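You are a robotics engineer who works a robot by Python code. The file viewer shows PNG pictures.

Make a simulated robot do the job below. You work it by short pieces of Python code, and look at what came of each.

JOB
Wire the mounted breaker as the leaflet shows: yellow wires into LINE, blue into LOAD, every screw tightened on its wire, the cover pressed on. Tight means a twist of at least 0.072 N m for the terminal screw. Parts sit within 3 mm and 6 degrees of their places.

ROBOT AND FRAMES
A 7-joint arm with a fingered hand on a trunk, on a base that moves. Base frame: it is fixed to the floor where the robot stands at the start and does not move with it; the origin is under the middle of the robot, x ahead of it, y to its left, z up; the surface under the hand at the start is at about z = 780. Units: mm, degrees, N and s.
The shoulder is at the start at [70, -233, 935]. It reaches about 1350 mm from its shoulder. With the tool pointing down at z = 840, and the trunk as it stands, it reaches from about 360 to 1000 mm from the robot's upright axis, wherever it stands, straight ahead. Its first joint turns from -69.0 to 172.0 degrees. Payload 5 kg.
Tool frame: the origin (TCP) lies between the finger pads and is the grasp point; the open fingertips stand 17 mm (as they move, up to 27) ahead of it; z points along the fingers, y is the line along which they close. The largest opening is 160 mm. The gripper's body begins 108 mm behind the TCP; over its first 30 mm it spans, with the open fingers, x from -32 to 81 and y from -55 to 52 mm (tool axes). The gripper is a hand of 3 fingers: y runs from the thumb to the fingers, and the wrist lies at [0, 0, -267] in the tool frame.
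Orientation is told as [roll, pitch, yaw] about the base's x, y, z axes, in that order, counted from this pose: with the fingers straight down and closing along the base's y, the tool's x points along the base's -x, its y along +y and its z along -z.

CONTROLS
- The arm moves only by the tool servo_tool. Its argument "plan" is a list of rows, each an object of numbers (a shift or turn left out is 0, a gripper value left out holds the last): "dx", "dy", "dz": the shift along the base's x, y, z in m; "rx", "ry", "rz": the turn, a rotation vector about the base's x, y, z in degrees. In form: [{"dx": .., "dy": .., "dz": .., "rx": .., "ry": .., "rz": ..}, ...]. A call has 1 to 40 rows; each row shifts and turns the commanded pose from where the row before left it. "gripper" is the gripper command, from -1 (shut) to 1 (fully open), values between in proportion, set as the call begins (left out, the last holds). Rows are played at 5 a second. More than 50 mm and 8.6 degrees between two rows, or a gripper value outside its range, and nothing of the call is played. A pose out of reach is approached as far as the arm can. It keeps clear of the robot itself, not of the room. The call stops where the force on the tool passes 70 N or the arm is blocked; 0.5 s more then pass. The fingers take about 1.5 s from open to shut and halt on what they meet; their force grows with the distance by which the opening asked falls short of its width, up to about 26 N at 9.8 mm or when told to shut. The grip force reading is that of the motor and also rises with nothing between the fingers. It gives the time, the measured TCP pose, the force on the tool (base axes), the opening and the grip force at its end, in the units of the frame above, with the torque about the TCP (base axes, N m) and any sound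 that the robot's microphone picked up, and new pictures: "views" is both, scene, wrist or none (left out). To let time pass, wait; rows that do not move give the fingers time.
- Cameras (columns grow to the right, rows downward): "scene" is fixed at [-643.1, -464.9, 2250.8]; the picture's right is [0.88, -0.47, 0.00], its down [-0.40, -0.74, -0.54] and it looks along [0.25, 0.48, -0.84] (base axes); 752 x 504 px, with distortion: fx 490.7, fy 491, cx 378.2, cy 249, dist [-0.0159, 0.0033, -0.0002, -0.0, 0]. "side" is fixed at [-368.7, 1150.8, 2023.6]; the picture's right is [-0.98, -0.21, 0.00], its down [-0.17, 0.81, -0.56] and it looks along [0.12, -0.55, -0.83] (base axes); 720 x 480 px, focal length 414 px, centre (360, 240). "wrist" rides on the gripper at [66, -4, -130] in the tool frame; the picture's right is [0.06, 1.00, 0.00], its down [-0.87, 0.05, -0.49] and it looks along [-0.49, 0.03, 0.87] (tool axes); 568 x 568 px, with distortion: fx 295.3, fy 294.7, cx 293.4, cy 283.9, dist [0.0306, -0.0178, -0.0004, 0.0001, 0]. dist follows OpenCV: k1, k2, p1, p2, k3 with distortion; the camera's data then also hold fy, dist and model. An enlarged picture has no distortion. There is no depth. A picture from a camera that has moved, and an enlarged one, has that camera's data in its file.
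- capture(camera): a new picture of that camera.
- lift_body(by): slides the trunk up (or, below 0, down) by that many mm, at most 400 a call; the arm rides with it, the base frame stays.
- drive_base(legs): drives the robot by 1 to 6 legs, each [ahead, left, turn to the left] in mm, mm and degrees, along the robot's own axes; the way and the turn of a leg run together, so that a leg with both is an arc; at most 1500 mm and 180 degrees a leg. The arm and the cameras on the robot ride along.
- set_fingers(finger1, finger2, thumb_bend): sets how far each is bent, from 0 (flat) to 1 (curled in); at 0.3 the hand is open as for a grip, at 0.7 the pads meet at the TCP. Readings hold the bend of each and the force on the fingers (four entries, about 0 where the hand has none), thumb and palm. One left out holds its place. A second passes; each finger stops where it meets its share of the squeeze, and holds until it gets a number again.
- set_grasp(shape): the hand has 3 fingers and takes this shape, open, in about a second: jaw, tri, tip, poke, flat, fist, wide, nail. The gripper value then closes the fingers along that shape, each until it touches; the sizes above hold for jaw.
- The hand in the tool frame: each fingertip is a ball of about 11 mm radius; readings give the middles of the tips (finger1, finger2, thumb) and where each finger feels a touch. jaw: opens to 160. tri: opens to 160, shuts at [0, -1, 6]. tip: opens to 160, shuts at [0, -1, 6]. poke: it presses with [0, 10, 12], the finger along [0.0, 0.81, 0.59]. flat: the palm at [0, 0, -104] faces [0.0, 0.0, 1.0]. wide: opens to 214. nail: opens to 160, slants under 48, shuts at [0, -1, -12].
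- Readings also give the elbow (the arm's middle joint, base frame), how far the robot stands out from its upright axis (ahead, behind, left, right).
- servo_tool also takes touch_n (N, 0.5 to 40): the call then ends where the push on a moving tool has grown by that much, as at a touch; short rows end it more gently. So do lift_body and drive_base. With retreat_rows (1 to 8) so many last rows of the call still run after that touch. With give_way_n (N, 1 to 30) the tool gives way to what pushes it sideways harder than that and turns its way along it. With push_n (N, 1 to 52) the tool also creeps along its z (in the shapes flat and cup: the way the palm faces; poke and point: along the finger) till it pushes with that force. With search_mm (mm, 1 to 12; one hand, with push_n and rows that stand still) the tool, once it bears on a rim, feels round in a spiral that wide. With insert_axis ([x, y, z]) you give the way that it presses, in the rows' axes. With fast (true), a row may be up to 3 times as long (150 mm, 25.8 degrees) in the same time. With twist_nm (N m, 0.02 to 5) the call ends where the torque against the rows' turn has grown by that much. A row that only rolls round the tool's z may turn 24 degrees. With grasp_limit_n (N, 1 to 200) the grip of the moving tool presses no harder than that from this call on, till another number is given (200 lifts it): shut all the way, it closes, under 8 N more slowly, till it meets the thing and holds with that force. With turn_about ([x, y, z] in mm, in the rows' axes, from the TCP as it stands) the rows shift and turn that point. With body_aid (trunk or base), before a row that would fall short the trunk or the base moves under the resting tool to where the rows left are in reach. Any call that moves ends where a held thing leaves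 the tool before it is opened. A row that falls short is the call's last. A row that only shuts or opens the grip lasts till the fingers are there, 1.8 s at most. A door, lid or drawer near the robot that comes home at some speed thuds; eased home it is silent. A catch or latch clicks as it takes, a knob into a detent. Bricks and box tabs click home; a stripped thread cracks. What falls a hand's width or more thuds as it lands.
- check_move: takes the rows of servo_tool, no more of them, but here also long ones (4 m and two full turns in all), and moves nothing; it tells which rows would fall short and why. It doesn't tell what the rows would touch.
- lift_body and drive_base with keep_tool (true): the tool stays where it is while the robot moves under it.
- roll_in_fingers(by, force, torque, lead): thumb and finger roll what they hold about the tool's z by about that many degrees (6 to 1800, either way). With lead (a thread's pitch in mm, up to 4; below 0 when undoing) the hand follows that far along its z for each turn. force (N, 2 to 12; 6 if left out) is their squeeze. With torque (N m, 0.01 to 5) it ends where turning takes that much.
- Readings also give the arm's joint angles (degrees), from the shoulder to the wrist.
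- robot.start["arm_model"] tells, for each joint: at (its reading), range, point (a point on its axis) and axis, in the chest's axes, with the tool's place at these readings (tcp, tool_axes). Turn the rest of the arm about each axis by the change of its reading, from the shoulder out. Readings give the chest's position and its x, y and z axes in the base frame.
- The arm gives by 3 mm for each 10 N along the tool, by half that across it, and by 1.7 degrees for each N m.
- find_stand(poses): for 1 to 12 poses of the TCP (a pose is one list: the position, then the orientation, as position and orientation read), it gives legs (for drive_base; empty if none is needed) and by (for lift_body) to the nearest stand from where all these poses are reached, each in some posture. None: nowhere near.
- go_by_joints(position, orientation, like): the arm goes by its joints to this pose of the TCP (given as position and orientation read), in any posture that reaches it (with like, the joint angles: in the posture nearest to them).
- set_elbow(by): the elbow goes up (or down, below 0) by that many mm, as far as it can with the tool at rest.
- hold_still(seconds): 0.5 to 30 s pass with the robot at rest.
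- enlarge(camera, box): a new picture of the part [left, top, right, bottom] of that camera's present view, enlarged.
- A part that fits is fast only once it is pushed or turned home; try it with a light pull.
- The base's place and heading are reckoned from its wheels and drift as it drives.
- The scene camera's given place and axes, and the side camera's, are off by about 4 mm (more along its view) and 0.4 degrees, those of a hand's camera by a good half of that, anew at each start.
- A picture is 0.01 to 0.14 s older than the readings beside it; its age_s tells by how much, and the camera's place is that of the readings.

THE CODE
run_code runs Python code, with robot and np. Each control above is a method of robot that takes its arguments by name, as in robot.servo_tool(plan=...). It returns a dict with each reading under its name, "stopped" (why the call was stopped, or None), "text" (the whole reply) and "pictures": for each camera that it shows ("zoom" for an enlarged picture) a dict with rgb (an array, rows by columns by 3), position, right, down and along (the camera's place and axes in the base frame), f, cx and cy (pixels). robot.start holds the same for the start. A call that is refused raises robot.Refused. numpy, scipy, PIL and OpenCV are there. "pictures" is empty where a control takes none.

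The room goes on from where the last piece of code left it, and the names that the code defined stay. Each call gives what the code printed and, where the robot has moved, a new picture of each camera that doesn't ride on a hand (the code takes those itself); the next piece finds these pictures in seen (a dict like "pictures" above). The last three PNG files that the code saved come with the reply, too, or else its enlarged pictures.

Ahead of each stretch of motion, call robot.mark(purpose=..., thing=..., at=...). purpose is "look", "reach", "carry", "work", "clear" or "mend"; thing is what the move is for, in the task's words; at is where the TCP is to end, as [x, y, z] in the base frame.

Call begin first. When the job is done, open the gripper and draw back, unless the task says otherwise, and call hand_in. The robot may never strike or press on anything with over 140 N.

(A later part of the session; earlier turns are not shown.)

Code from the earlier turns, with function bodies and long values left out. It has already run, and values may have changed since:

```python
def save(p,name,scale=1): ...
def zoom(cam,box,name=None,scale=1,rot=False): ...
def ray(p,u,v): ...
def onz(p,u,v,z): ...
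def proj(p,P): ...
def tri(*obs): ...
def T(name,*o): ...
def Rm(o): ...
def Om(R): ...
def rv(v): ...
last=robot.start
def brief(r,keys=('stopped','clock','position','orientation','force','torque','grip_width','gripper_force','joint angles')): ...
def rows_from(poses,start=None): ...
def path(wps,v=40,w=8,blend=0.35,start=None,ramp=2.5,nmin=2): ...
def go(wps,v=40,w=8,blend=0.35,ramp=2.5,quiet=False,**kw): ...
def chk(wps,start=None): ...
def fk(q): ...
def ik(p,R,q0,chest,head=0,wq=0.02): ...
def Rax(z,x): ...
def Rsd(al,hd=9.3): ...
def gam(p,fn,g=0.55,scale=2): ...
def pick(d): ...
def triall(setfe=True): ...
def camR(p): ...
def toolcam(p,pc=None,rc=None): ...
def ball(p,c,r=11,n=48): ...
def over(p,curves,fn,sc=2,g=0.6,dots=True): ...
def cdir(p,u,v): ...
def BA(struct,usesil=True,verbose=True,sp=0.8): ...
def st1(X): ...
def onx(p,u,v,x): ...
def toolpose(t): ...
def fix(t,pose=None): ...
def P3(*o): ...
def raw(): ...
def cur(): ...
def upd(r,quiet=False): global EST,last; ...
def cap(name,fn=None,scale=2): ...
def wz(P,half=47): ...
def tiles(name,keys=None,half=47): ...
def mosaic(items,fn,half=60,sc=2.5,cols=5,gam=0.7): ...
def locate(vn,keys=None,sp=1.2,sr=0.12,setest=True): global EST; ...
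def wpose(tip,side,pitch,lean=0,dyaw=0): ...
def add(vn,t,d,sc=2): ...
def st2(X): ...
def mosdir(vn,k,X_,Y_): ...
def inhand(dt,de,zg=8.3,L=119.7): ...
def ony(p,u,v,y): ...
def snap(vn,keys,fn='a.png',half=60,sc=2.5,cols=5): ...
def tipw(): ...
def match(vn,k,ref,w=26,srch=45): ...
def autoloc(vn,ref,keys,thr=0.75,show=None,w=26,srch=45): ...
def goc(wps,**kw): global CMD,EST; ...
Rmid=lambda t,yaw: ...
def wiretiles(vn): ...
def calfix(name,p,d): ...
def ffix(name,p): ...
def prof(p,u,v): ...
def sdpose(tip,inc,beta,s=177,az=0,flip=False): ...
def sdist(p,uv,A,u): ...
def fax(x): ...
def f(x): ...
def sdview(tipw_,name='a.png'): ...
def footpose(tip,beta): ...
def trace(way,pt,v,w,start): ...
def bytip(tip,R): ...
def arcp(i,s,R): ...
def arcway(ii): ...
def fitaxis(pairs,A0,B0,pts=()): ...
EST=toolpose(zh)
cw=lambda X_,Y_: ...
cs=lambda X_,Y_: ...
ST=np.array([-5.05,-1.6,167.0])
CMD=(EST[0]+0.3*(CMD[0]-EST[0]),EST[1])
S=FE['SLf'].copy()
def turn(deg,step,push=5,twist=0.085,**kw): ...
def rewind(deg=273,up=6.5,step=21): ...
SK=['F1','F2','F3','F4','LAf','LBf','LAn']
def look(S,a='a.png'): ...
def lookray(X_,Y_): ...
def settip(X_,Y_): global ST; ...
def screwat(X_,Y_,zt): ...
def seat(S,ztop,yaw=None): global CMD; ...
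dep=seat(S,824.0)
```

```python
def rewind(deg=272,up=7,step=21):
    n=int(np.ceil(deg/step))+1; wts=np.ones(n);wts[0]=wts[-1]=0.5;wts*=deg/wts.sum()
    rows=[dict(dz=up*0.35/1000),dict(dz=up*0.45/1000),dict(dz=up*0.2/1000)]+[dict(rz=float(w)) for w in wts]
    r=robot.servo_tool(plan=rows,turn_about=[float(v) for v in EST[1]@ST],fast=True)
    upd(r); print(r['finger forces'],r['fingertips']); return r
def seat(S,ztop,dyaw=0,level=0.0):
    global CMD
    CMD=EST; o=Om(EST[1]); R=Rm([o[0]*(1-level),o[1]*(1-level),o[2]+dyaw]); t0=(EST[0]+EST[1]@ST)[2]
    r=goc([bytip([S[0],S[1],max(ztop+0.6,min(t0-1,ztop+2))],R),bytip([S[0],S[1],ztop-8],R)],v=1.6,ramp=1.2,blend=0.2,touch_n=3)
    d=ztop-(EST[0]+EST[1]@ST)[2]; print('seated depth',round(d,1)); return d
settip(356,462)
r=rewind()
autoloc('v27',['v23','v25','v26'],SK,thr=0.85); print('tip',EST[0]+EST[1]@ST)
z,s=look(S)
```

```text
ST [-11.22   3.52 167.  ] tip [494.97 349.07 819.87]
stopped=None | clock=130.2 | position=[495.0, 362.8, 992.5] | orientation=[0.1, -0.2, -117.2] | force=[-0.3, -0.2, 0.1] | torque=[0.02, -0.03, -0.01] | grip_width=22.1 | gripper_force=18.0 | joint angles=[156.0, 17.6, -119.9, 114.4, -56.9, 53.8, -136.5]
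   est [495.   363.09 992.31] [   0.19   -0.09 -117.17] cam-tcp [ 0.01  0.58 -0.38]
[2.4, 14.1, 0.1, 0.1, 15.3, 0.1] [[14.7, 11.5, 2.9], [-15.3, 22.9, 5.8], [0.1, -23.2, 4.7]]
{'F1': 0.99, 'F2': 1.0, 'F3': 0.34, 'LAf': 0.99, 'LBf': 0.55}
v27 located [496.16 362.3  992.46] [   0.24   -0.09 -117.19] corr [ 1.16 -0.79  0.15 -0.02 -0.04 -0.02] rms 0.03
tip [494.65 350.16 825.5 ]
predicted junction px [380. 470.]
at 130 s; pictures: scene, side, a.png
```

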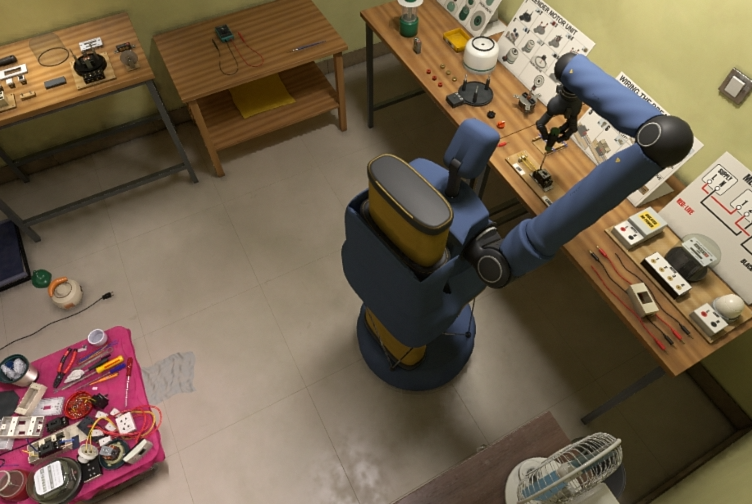

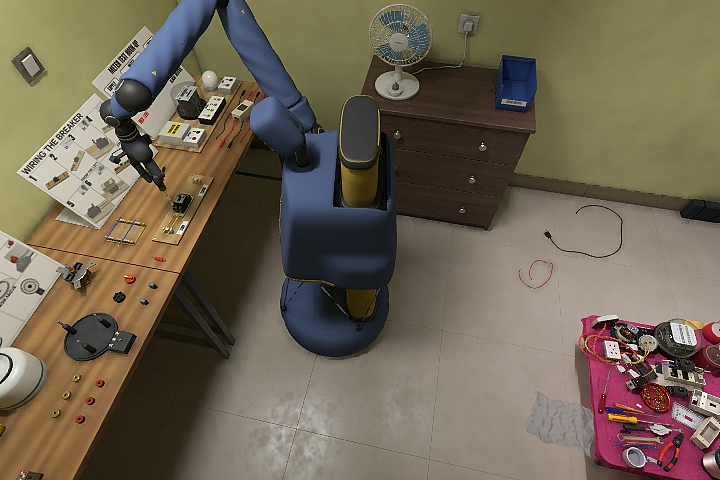

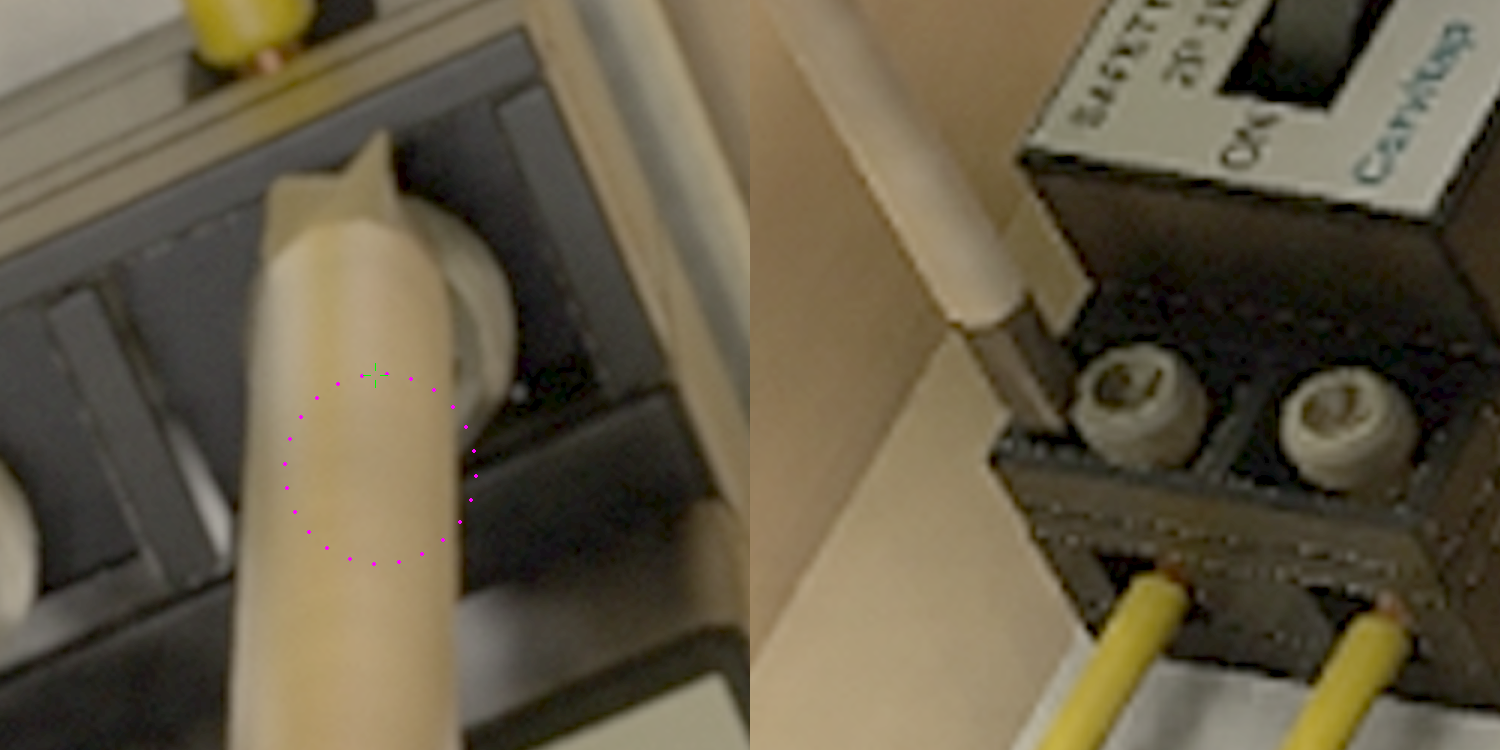

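```python
settip(354,314)
CMD=EST
r=goc([bytip([S[0],S[1],825.6],EST[1])],v=2.5,ramp=1.2)
autoloc('v28',['v27'],SK,thr=0.85); print('tip',EST[0]+EST[1]@ST)
e=np.linalg.norm((EST[0]+EST[1]@ST-S)[:2])
if e<2:
    dep=seat(S,823.3)
    if dep>1.8:
        r=turn(-135,4.5)
        if not r['stopped']: r=turn(-135,4.5)
look(S);
```

```text
ST [ -5.76   2.22 167.  ] tip [495.99 355.62 825.48]
stopped=None | clock=131.2 | position=[495.8, 357.1, 992.1] | orientation=[0.1, -0.2, -117.3] | force=[-0.7, 0.1, -1.2] | torque=[0.0, -0.02, 0.01] | grip_width=21.6 | gripper_force=17.7 | joint angles=[154.1, 19.1, -117.0, 114.6, -61.1, 52.9, -137.7]
   est [495.45 357.37 993.05] [   0.16   -0.16 -117.34] cam-tcp [-0.69  0.55  1.89]
{'F1': 0.99, 'F2': 1.0, 'LAf': 0.99}
v28 located [495.21 356.75 992.77] [   0.18   -0.18 -117.35] corr [-0.25 -0.62 -0.28 -0.03  0.   -0.01] rms 0.02
tip [494.75 349.91 825.8 ]
stopped=stopped in row 4: the force on the tool changed by as much as was asked; the commanded pose now lies on the row's line, as far along as the tool got | clock=132.6 | position=[495.2, 355.9, 989.3] | orientation=[0.1, -0.2, -117.3] | force=[0.2, -0.2, 0.9] | torque=[-0.05, -0.03, 0.0] | grip_width=21.7 | gripper_force=17.8 | joint angles=[153.9, 19.1, -116.9, 114.8, -61.0, 52.7, -137.5]
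   est [494.29 357.22 989.92] [   0.07   -0.21 -117.33] cam-tcp [-1.82  2.64  1.25]
seated depth 0.4
predicted junction px [347. 464.]
at 133 s; pictures: scene, side, a.png
```

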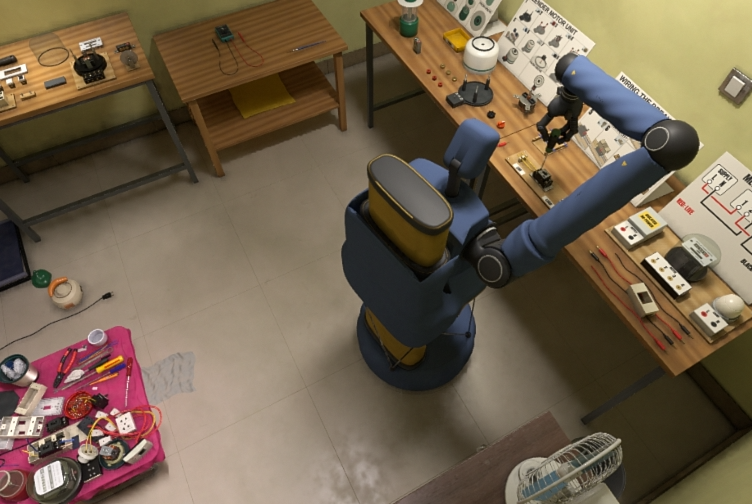

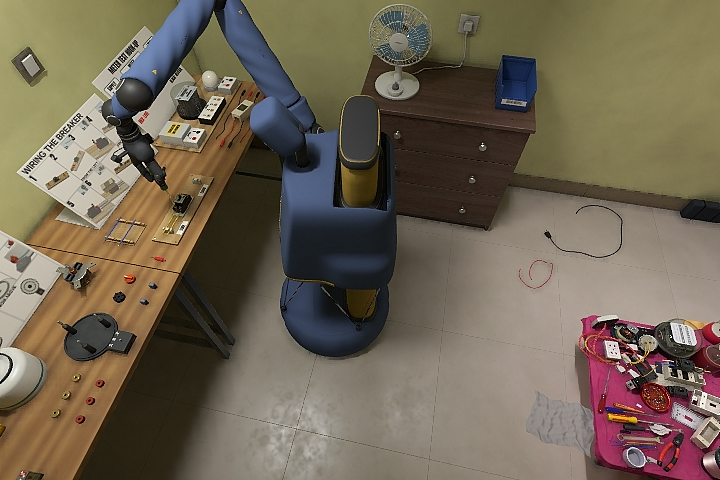

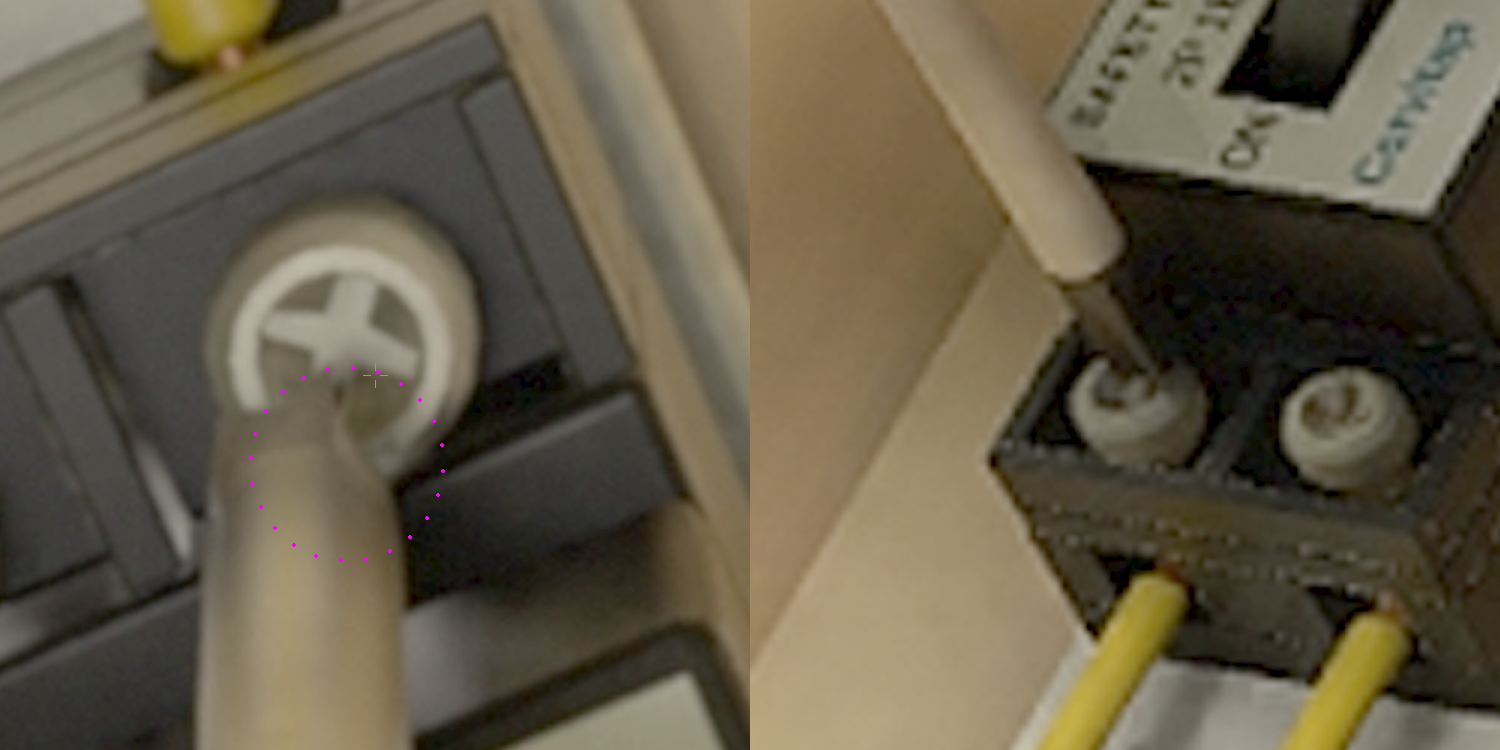

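```python
robot.mark(purpose='mend',thing='far LINE screw',at=[496,358,992])
r=upd(robot.servo_tool(plan=[dict(dz=0.001),dict(dz=0.0018)]))
autoloc('v29',['v27'],SK,thr=0.85); print('tip',EST[0]+EST[1]@ST,r['finger forces'],r['fingertips'])
look(S);
zh=wz(EST[0]+EST[1]@np.array([0,0,30.]),80); gam(zh,'b.png',0.5,2)
```

```text
stopped=None | clock=133.2 | position=[494.2, 356.2, 993.6] | orientation=[0.1, -0.2, -117.3] | force=[1.4, -0.5, -0.6] | torque=[0.01, 0.0, 0.03] | grip_width=21.7 | gripper_force=18.6 | joint angles=[154.1, 19.1, -116.9, 114.6, -61.2, 53.0, -137.7]
   est [494.12 356.3  993.45] [   0.2    -0.16 -117.37] cam-tcp [-0.16  0.21 -0.3 ]
{'F1': 0.98, 'F2': 0.99, 'LAf': 0.99}
v29 located [494.66 356.48 993.8 ] [   0.22   -0.14 -117.36] corr [ 0.53  0.17  0.35  0.01 -0.03  0.01] rms 0.05
tip [494.37 349.69 826.83] [2.5, 14.4, 0.1, 0.1, 15.4, 0.0] [[15.3, 13.0, 3.5], [-15.3, 22.9, 5.8], [-0.3, -23.3, 4.4]]
predicted junction px [380. 505.]
at 133 s; pictures: scene, side, a.png, b.png
```

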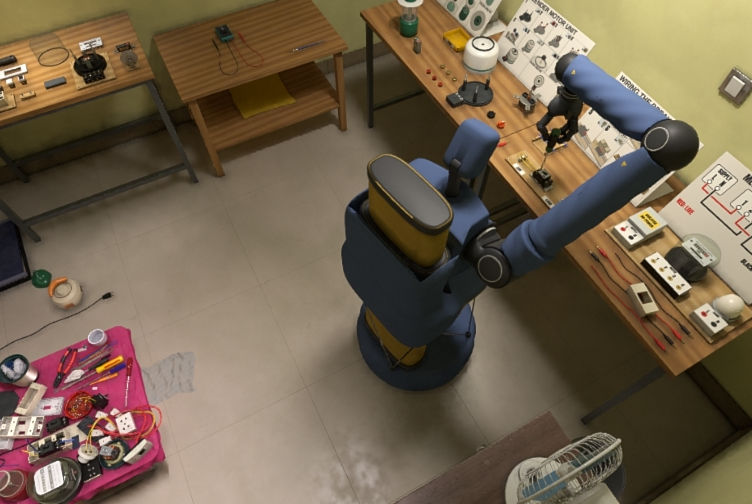

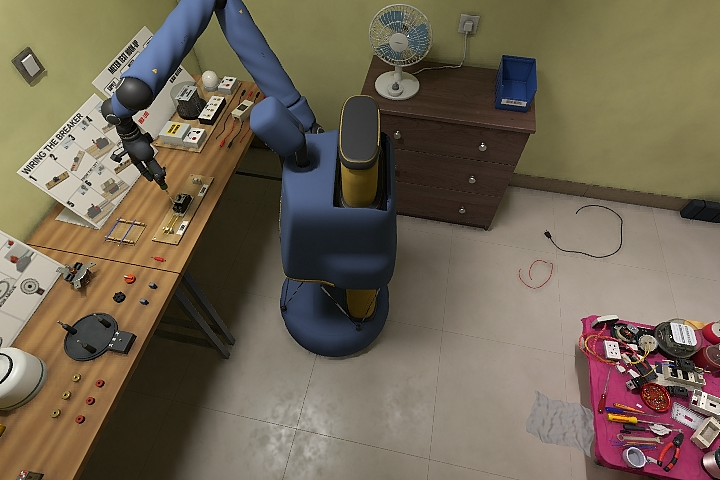

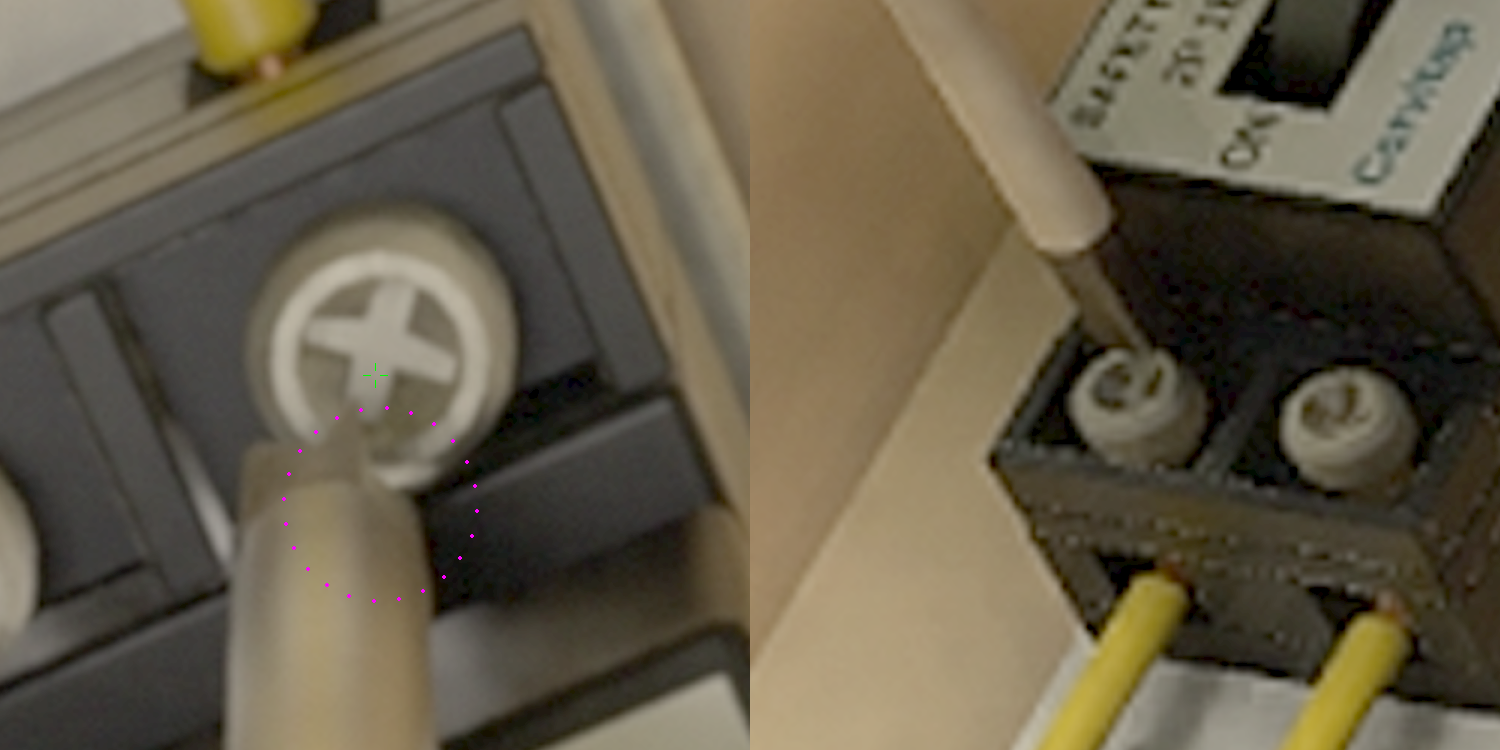

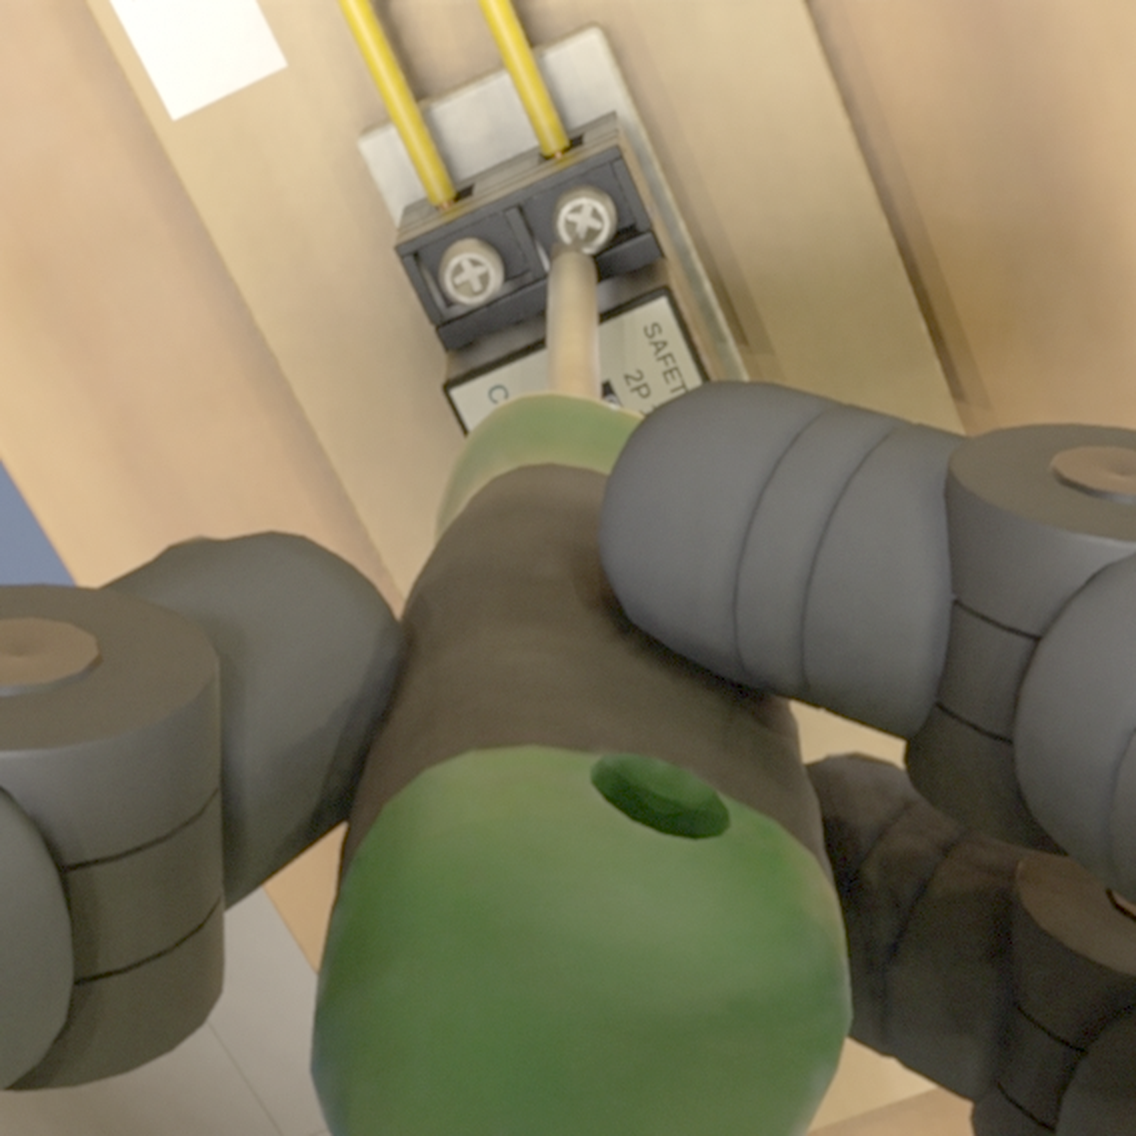

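```python
import inspect
z,s=look(S); print(last['text']); print(EST[0]+EST[1]@ST)
```

```text
predicted junction px [380. 505.]
clock: 133.2
position: [494.2, 356.2, 993.6]
orientation: [0.1, -0.2, -117.3]
force: [1.4, -0.5, -0.6]
torque: [0.01, 0.0, 0.03]
grip_width: 21.7
gripper_force: 18.6
shape: jaw
bend: [0.7, 0.64, 0.64]
finger forces: [2.5, 14.4, 0.1, 0.1, 15.4, 0.0]
fingertips: [[15.3, 13.0, 3.5], [-15.3, 22.9, 5.8], [-0.3, -23.3, 4.4]]
touch: [[7.1, 8.4, 4.2], [-12.6, 16.1, 6.9], [-2.2, -13.4, 3.7]]
joint angles: [154.1, 19.1, -116.9, 114.6, -61.2, 53.0, -137.7]
elbow: [332.6, -65.7, 1413.9]
joints allow a turn about the tool's z of: [310.0, -40.0]
trunk travel left (down, up): [-324.0, 616.0]
robot x, y, heading: [-57.4, 255.6, 10.4]
stands out: [627.0, 280.0, 280.0, 476.0]
chest position: [-48.6, 254.8, 932.3]
chest axes: [[0.9836, 0.1805, -0.0031], [-0.1805, 0.9836, 0.0024], [0.0035, -0.0018, 1.0]]
[494.37 349.69 826.83]
at 133 s; pictures: a.png
```

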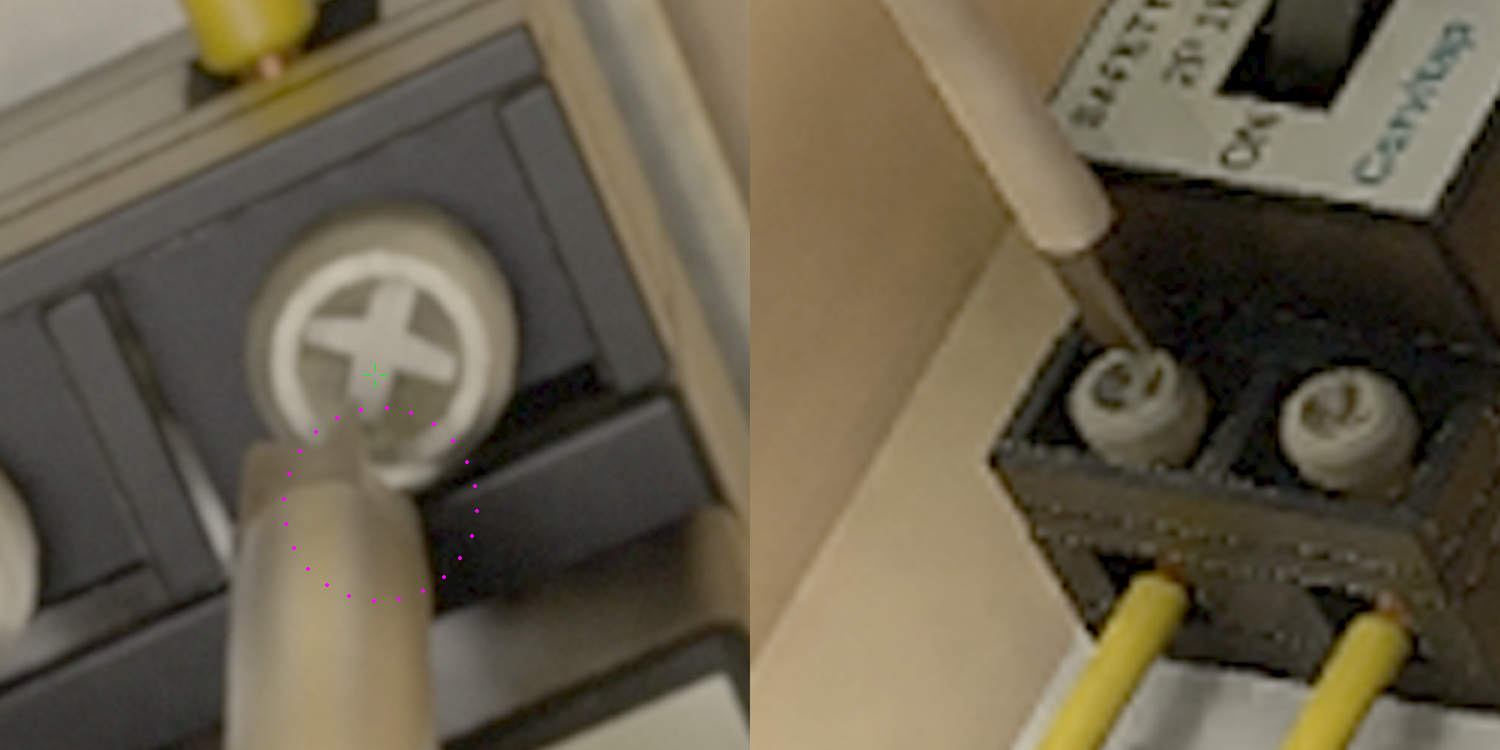

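```python
settip(331,580); print(screwat(380,362,823.4), screwat(380,362,822.5))
```

```text
ST [ -8.52   0.65 167.  ] tip [491.71 347.96 826.83]
[494.44 349.79 823.4 ] [494.35 349.58 822.5 ]
at 133 s; pictures: none, as the robot has not moved
```

```python
robot.mark(purpose='work',thing='far LINE screw',at=[497,358,988])
CMD=EST; R=EST[1]
r=goc([bytip([494.35,349.85,825.6],R)],v=1.6,ramp=1.2,blend=0.2)
z,s=look(np.array([494.35,349.85,823.4])); print(EST[0]+EST[1]@ST)
```

```text
stopped=None | clock=134.1 | position=[495.9, 359.4, 991.1] | orientation=[0.1, -0.3, -117.3] | force=[0.7, -0.2, -0.7] | torque=[0.01, -0.01, 0.0] | grip_width=21.7 | gripper_force=17.7 | joint angles=[153.8, 18.8, -117.0, 114.3, -61.2, 52.9, -137.8]
   est [496.38 359.89 991.97] [   0.08   -0.21 -117.46] cam-tcp [0.96 0.98 1.75]
predicted junction px [322. 472.]
[492.96 351.38 825.01]
at 134 s; pictures: scene, side, a.png
```

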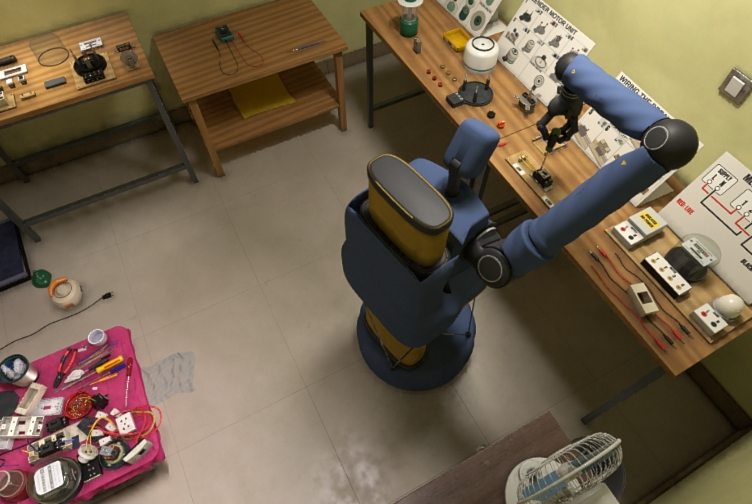

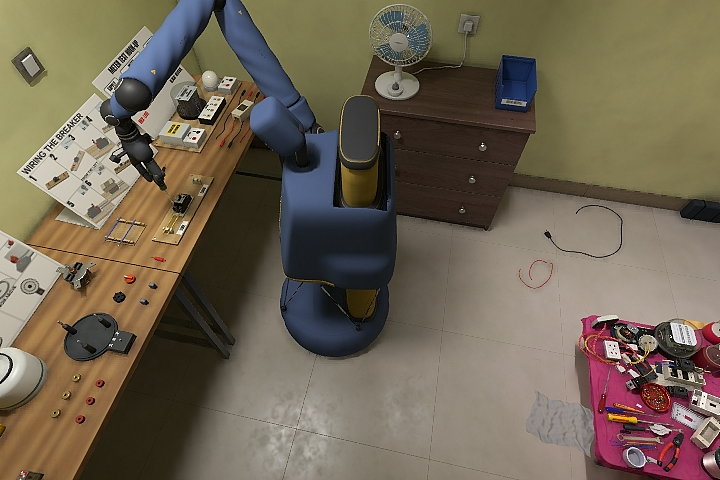

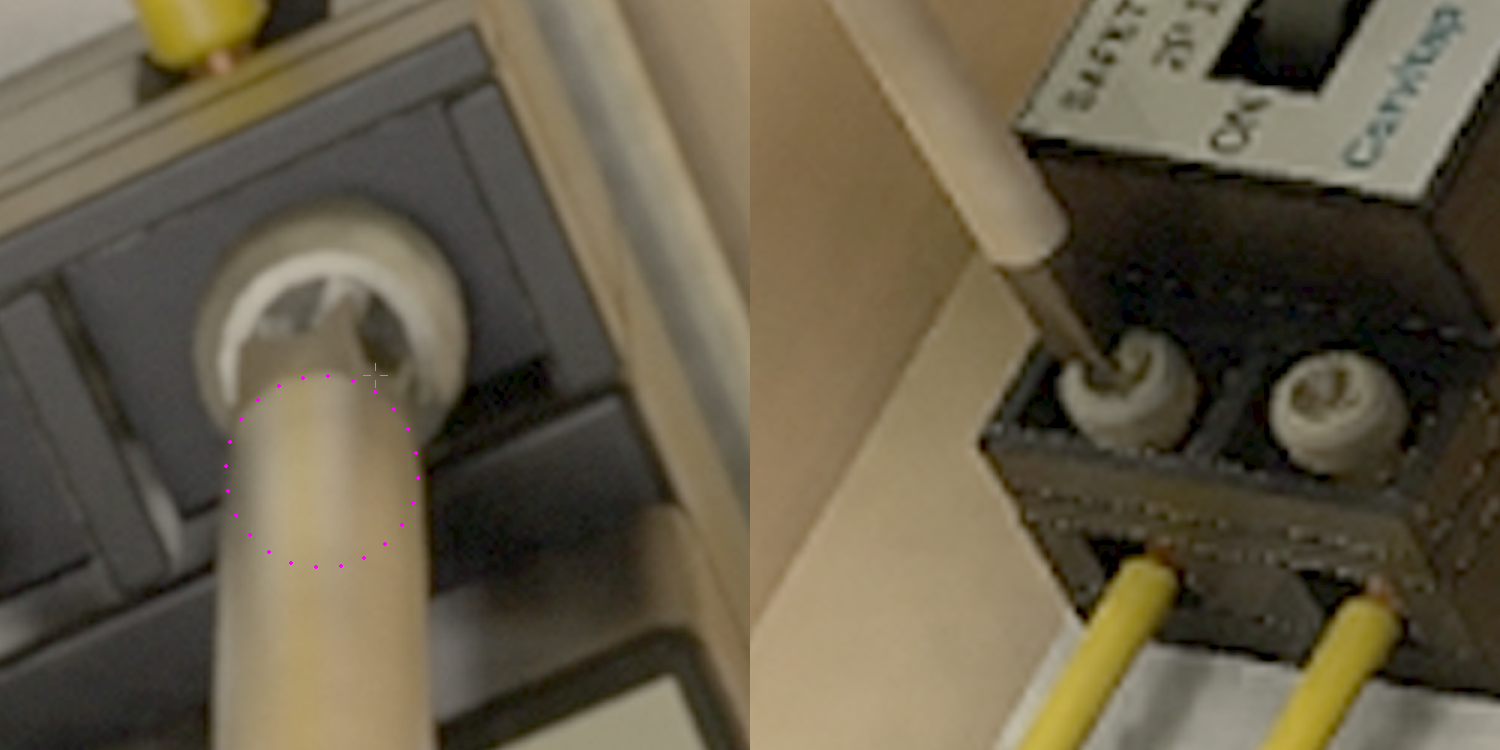

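```python
Sx=screwat(334,362,823.4); print(Sx, EST[0]+EST[1]@ST)
dep=seat(Sx,823.3)
z,s=look(np.array([494.35,349.85,823.4]))
```

```text
[493.26 350.81 823.4 ] [492.96 351.38 825.01]
stopped=stopped in row 6: the force on the tool changed by as much as was asked; the commanded pose now lies on the row's line, as far along as the tool got | clock=135.9 | position=[497.7, 357.1, 987.3] | orientation=[0.1, -0.2, -117.3] | force=[0.0, -0.3, 0.1] | torque=[0.0, -0.02, 0.03] | grip_width=21.7 | gripper_force=18.3 | joint angles=[153.5, 19.0, -117.0, 114.7, -61.0, 52.4, -137.6]
   est [496.97 357.29 987.61] [   0.1    -0.27 -117.36] cam-tcp [-1.46  0.39  0.62]
seated depth 2.6
predicted junction px [370. 507.]
at 136 s; pictures: scene, side, a.png
```

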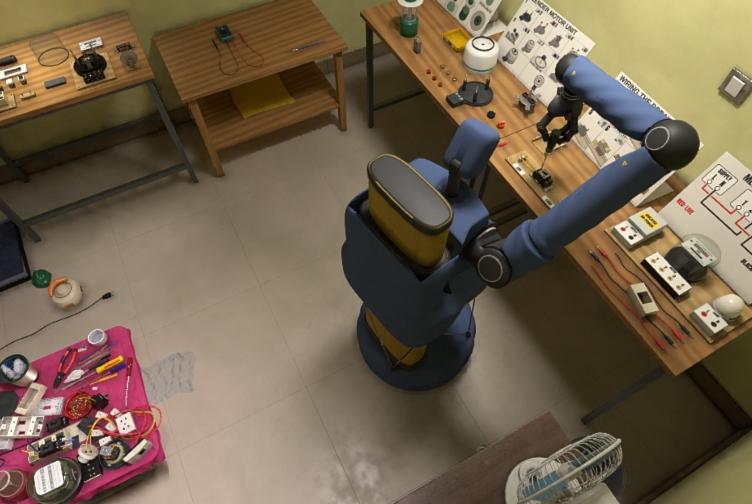

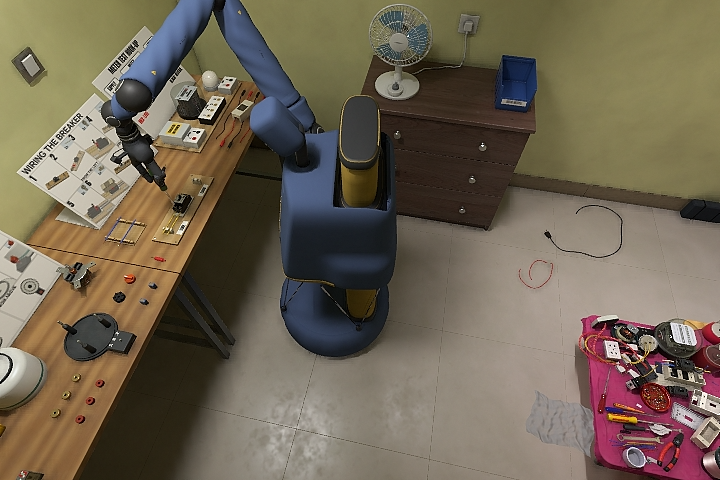

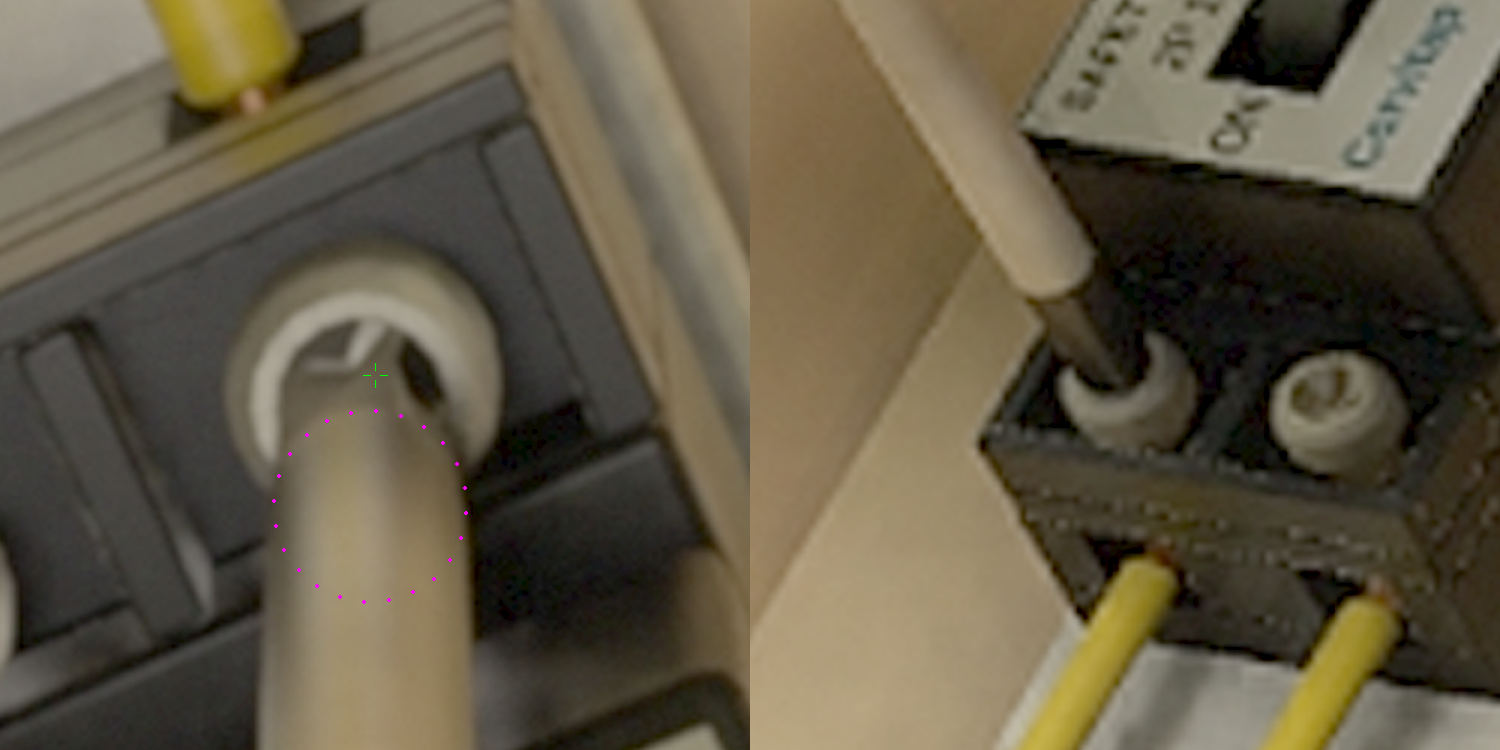

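```python
r=turn(-135,4.5)
print(r['text'].split('\n')[0:3])
if not r['stopped']:
    r=turn(-135,4.5); print(r['text'].split('\n')[0:3])
z,s=look(np.array([494.35,349.85,822.8]))
```

```text
stopped=None | clock=142.3 | position=[497.9, 341.2, 986.0] | orientation=[-0.1, -0.4, 107.7] | force=[0.0, 0.4, 2.6] | torque=[0.02, -0.02, -0.03] | grip_width=21.9 | gripper_force=17.9 | joint angles=[142.5, 24.3, -102.3, 114.8, -78.4, 47.2, -6.9]
   est [497.59 341.91 985.99] [  0.02  -0.49 107.65] cam-tcp [-0.61  1.43 -0.03]
   turned 130.7 tip [493.89 351.18 819.07] [2.5, 14.9, 0.0, 0.0, 15.9, 0.0] []
['clock: 142.3', 'position: [497.9, 341.2, 986.0]', 'orientation: [-0.1, -0.4, 107.7]']
stopped=None | clock=148.7 | position=[484.0, 352.6, 985.6] | orientation=[0.3, -0.5, -26.9] | force=[0.7, -0.9, 3.9] | torque=[0.0, -0.05, 0.08] | grip_width=22.6 | gripper_force=17.6 | joint angles=[137.3, 23.4, -94.4, 114.8, -84.9, 44.8, 129.0]
   est [483.58 353.61 986.21] [  0.37  -0.42 -26.98] cam-tcp [-0.84  2.03  1.22]
   turned 135.9 tip [493.04 350.73 819.28] [2.9, 14.9, 0.0, 0.0, 15.6, 0.0] []
['clock: 148.7', 'position: [484.0, 352.6, 985.6]', 'orientation: [0.3, -0.5, -26.9]']
predicted junction px [386. 410.]
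at 149 s; pictures: scene, side, a.png
```

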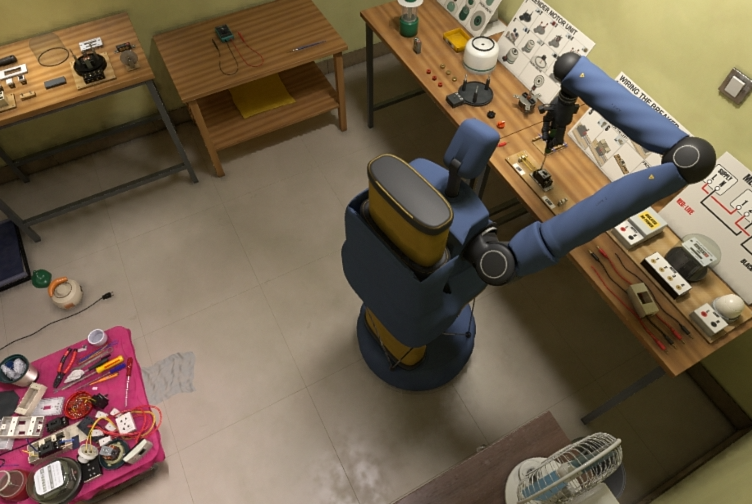

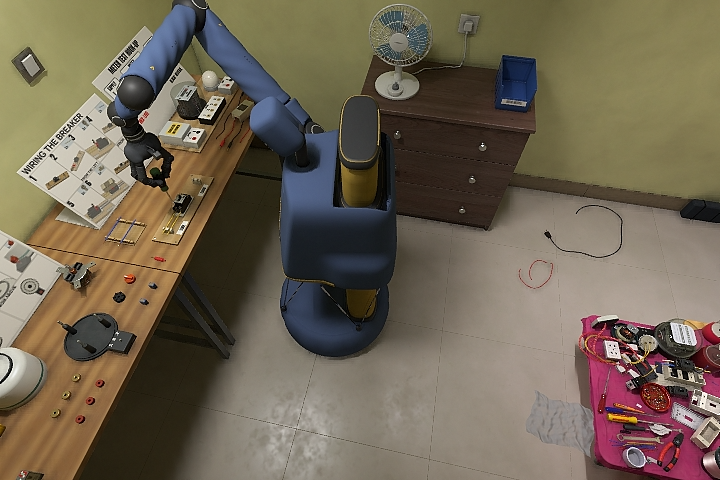

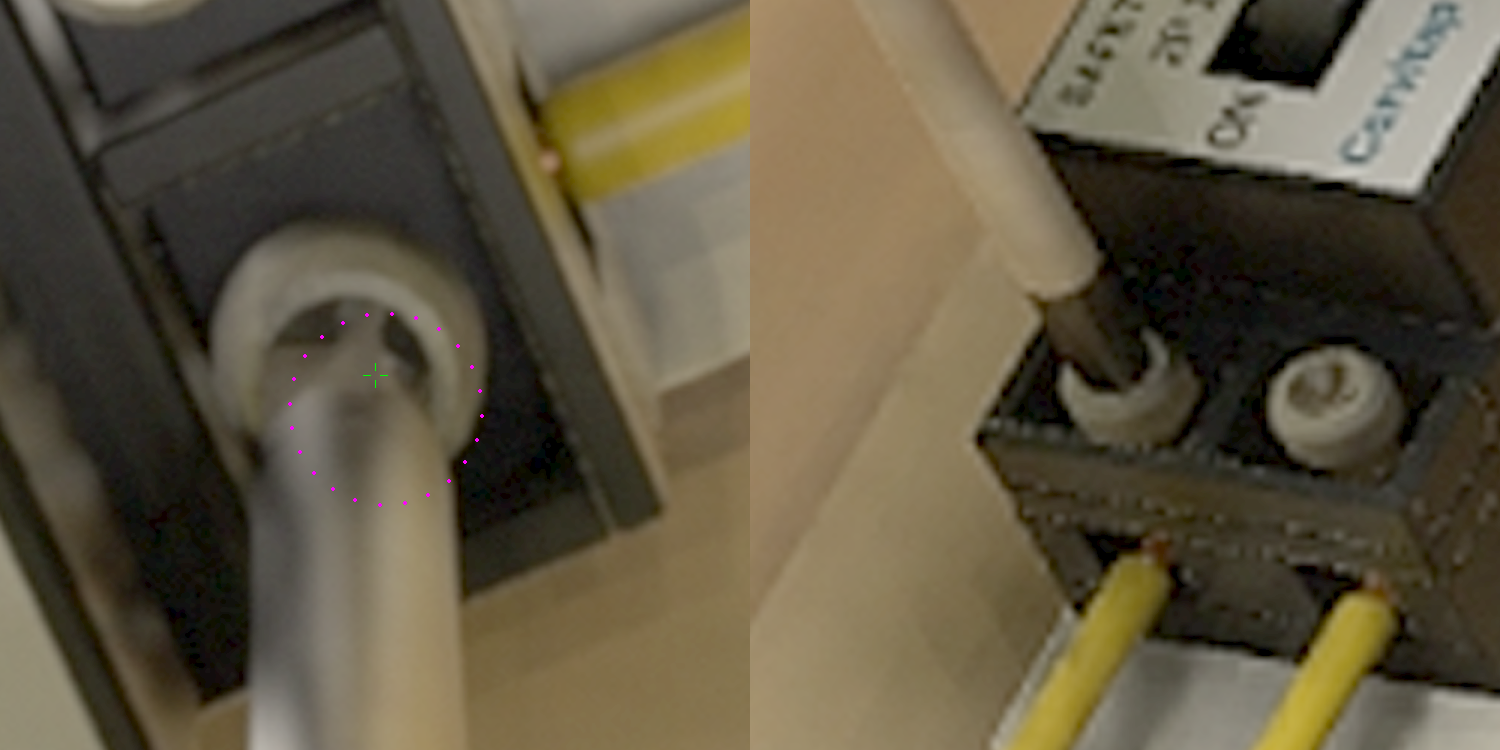

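```python
print(r['text'])
for i in range(3):
    c=robot.capture(camera='wrist'); print({k:v for k,v in c.items() if k not in('pictures','text')})
print(robot.check_move(plan=[dict(rz=-4.0)]*8)['text'])
```

```text
clock: 148.7
position: [484.0, 352.6, 985.6]
orientation: [0.3, -0.5, -26.9]
force: [0.7, -0.9, 3.9]
torque: [0.0, -0.05, 0.08]
grip_width: 22.6
gripper_force: 17.6
shape: jaw
bend: [0.7, 0.64, 0.64]
finger forces: [2.9, 14.9, 0.0, 0.0, 15.6, 0.0]
fingertips: [[15.2, 11.9, 3.6], [-15.2, 24.2, 5.9], [0.0, -22.8, 3.4]]
touch: [[7.0, 8.3, 2.8], [-13.9, 16.5, 6.0], [-1.8, -14.5, 4.0]]
joint angles: [137.3, 23.4, -94.4, 114.8, -84.9, 44.8, 129.0]
elbow: [450.2, -82.9, 1322.9]
joints allow a turn about the tool's z of: [40.0, -310.0]
trunk travel left (down, up): [-324.0, 616.0]
robot x, y, heading: [-57.4, 255.6, 10.4]
stands out: [612.0, 280.0, 280.0, 501.0]
chest position: [-49.4, 252.7, 934.1]
chest axes: [[0.9836, 0.1805, -0.0034], [-0.1805, 0.9836, 0.0026], [0.0038, -0.0019, 1.0]]
{'stopped': None, 'taken': ''}
{'stopped': None, 'taken': ''}
{'stopped': None, 'taken': ''}
every row is in reach
fingertips at the last pose, as now bent (base frame): [[487.0, 373.0, 981.0], [513.0, 354.0, 979.0], [466.0, 343.0, 980.0]]
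at 149 s; pictures: scene, side
```

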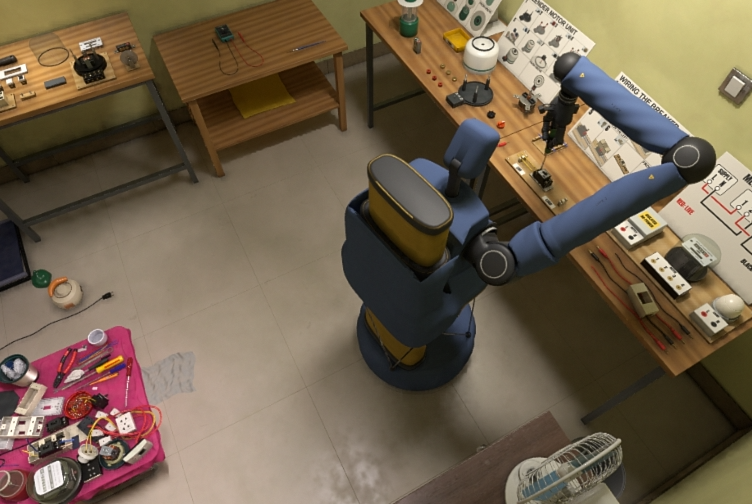

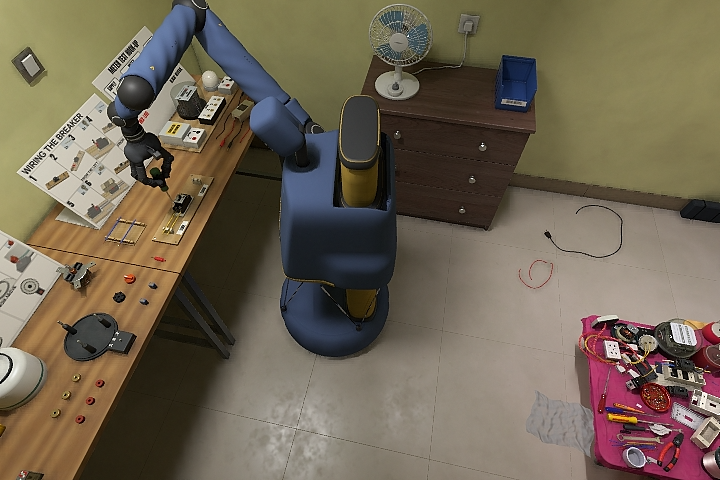

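```python
r=turn(-16,2,push=6,twist=0.045); print(r['text'])
```

```text
stopped=None | clock=150.7 | position=[485.6, 356.5, 985.1] | orientation=[0.4, -0.2, -43.0] | force=[-0.6, -0.2, 5.4] | torque=[-0.02, -0.12, 0.12] | grip_width=22.0 | gripper_force=17.5 | joint angles=[137.1, 23.3, -94.3, 114.5, -84.9, 44.7, 145.0]
   est [485.75 356.61 985.97] [  0.58  -0.08 -43.04] cam-tcp [0.31 0.21 1.74]
   turned 16.0 tip [493.76 352.35 819.  ] [2.8, 14.9, 0.1, 0.0, 15.4, 0.1] []
clock: 150.7
position: [485.6, 356.5, 985.1]
orientation: [0.4, -0.2, -43.0]
force: [-0.6, -0.2, 5.4]
torque: [-0.02, -0.12, 0.12]
grip_width: 22.0
gripper_force: 17.5
shape: jaw
bend: [0.7, 0.64, 0.64]
finger forces: [2.8, 14.9, 0.1, 0.0, 15.4, 0.1]
fingertips: [[15.1, 12.3, 4.3], [-15.2, 24.2, 5.9], [0.0, -22.8, 3.4]]
touch: [[6.5, 8.0, 4.0], [-13.1, 16.1, 6.0], [-1.5, -13.9, 3.5]]
joint angles: [137.1, 23.3, -94.3, 114.5, -84.9, 44.7, 145.0]
elbow: [450.1, -80.6, 1319.9]
joints allow a turn about the tool's z of: [20.0, -330.0]
trunk travel left (down, up): [-324.0, 616.0]
robot x, y, heading: [-57.4, 255.6, 10.4]
stands out: [623.0, 280.0, 280.0, 499.0]
chest position: [-49.4, 252.7, 934.1]
chest axes: [[0.9836, 0.1805, -0.0033], [-0.1805, 0.9836, 0.0026], [0.0037, -0.002, 1.0]]
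at 151 s; pictures: scene, side
```

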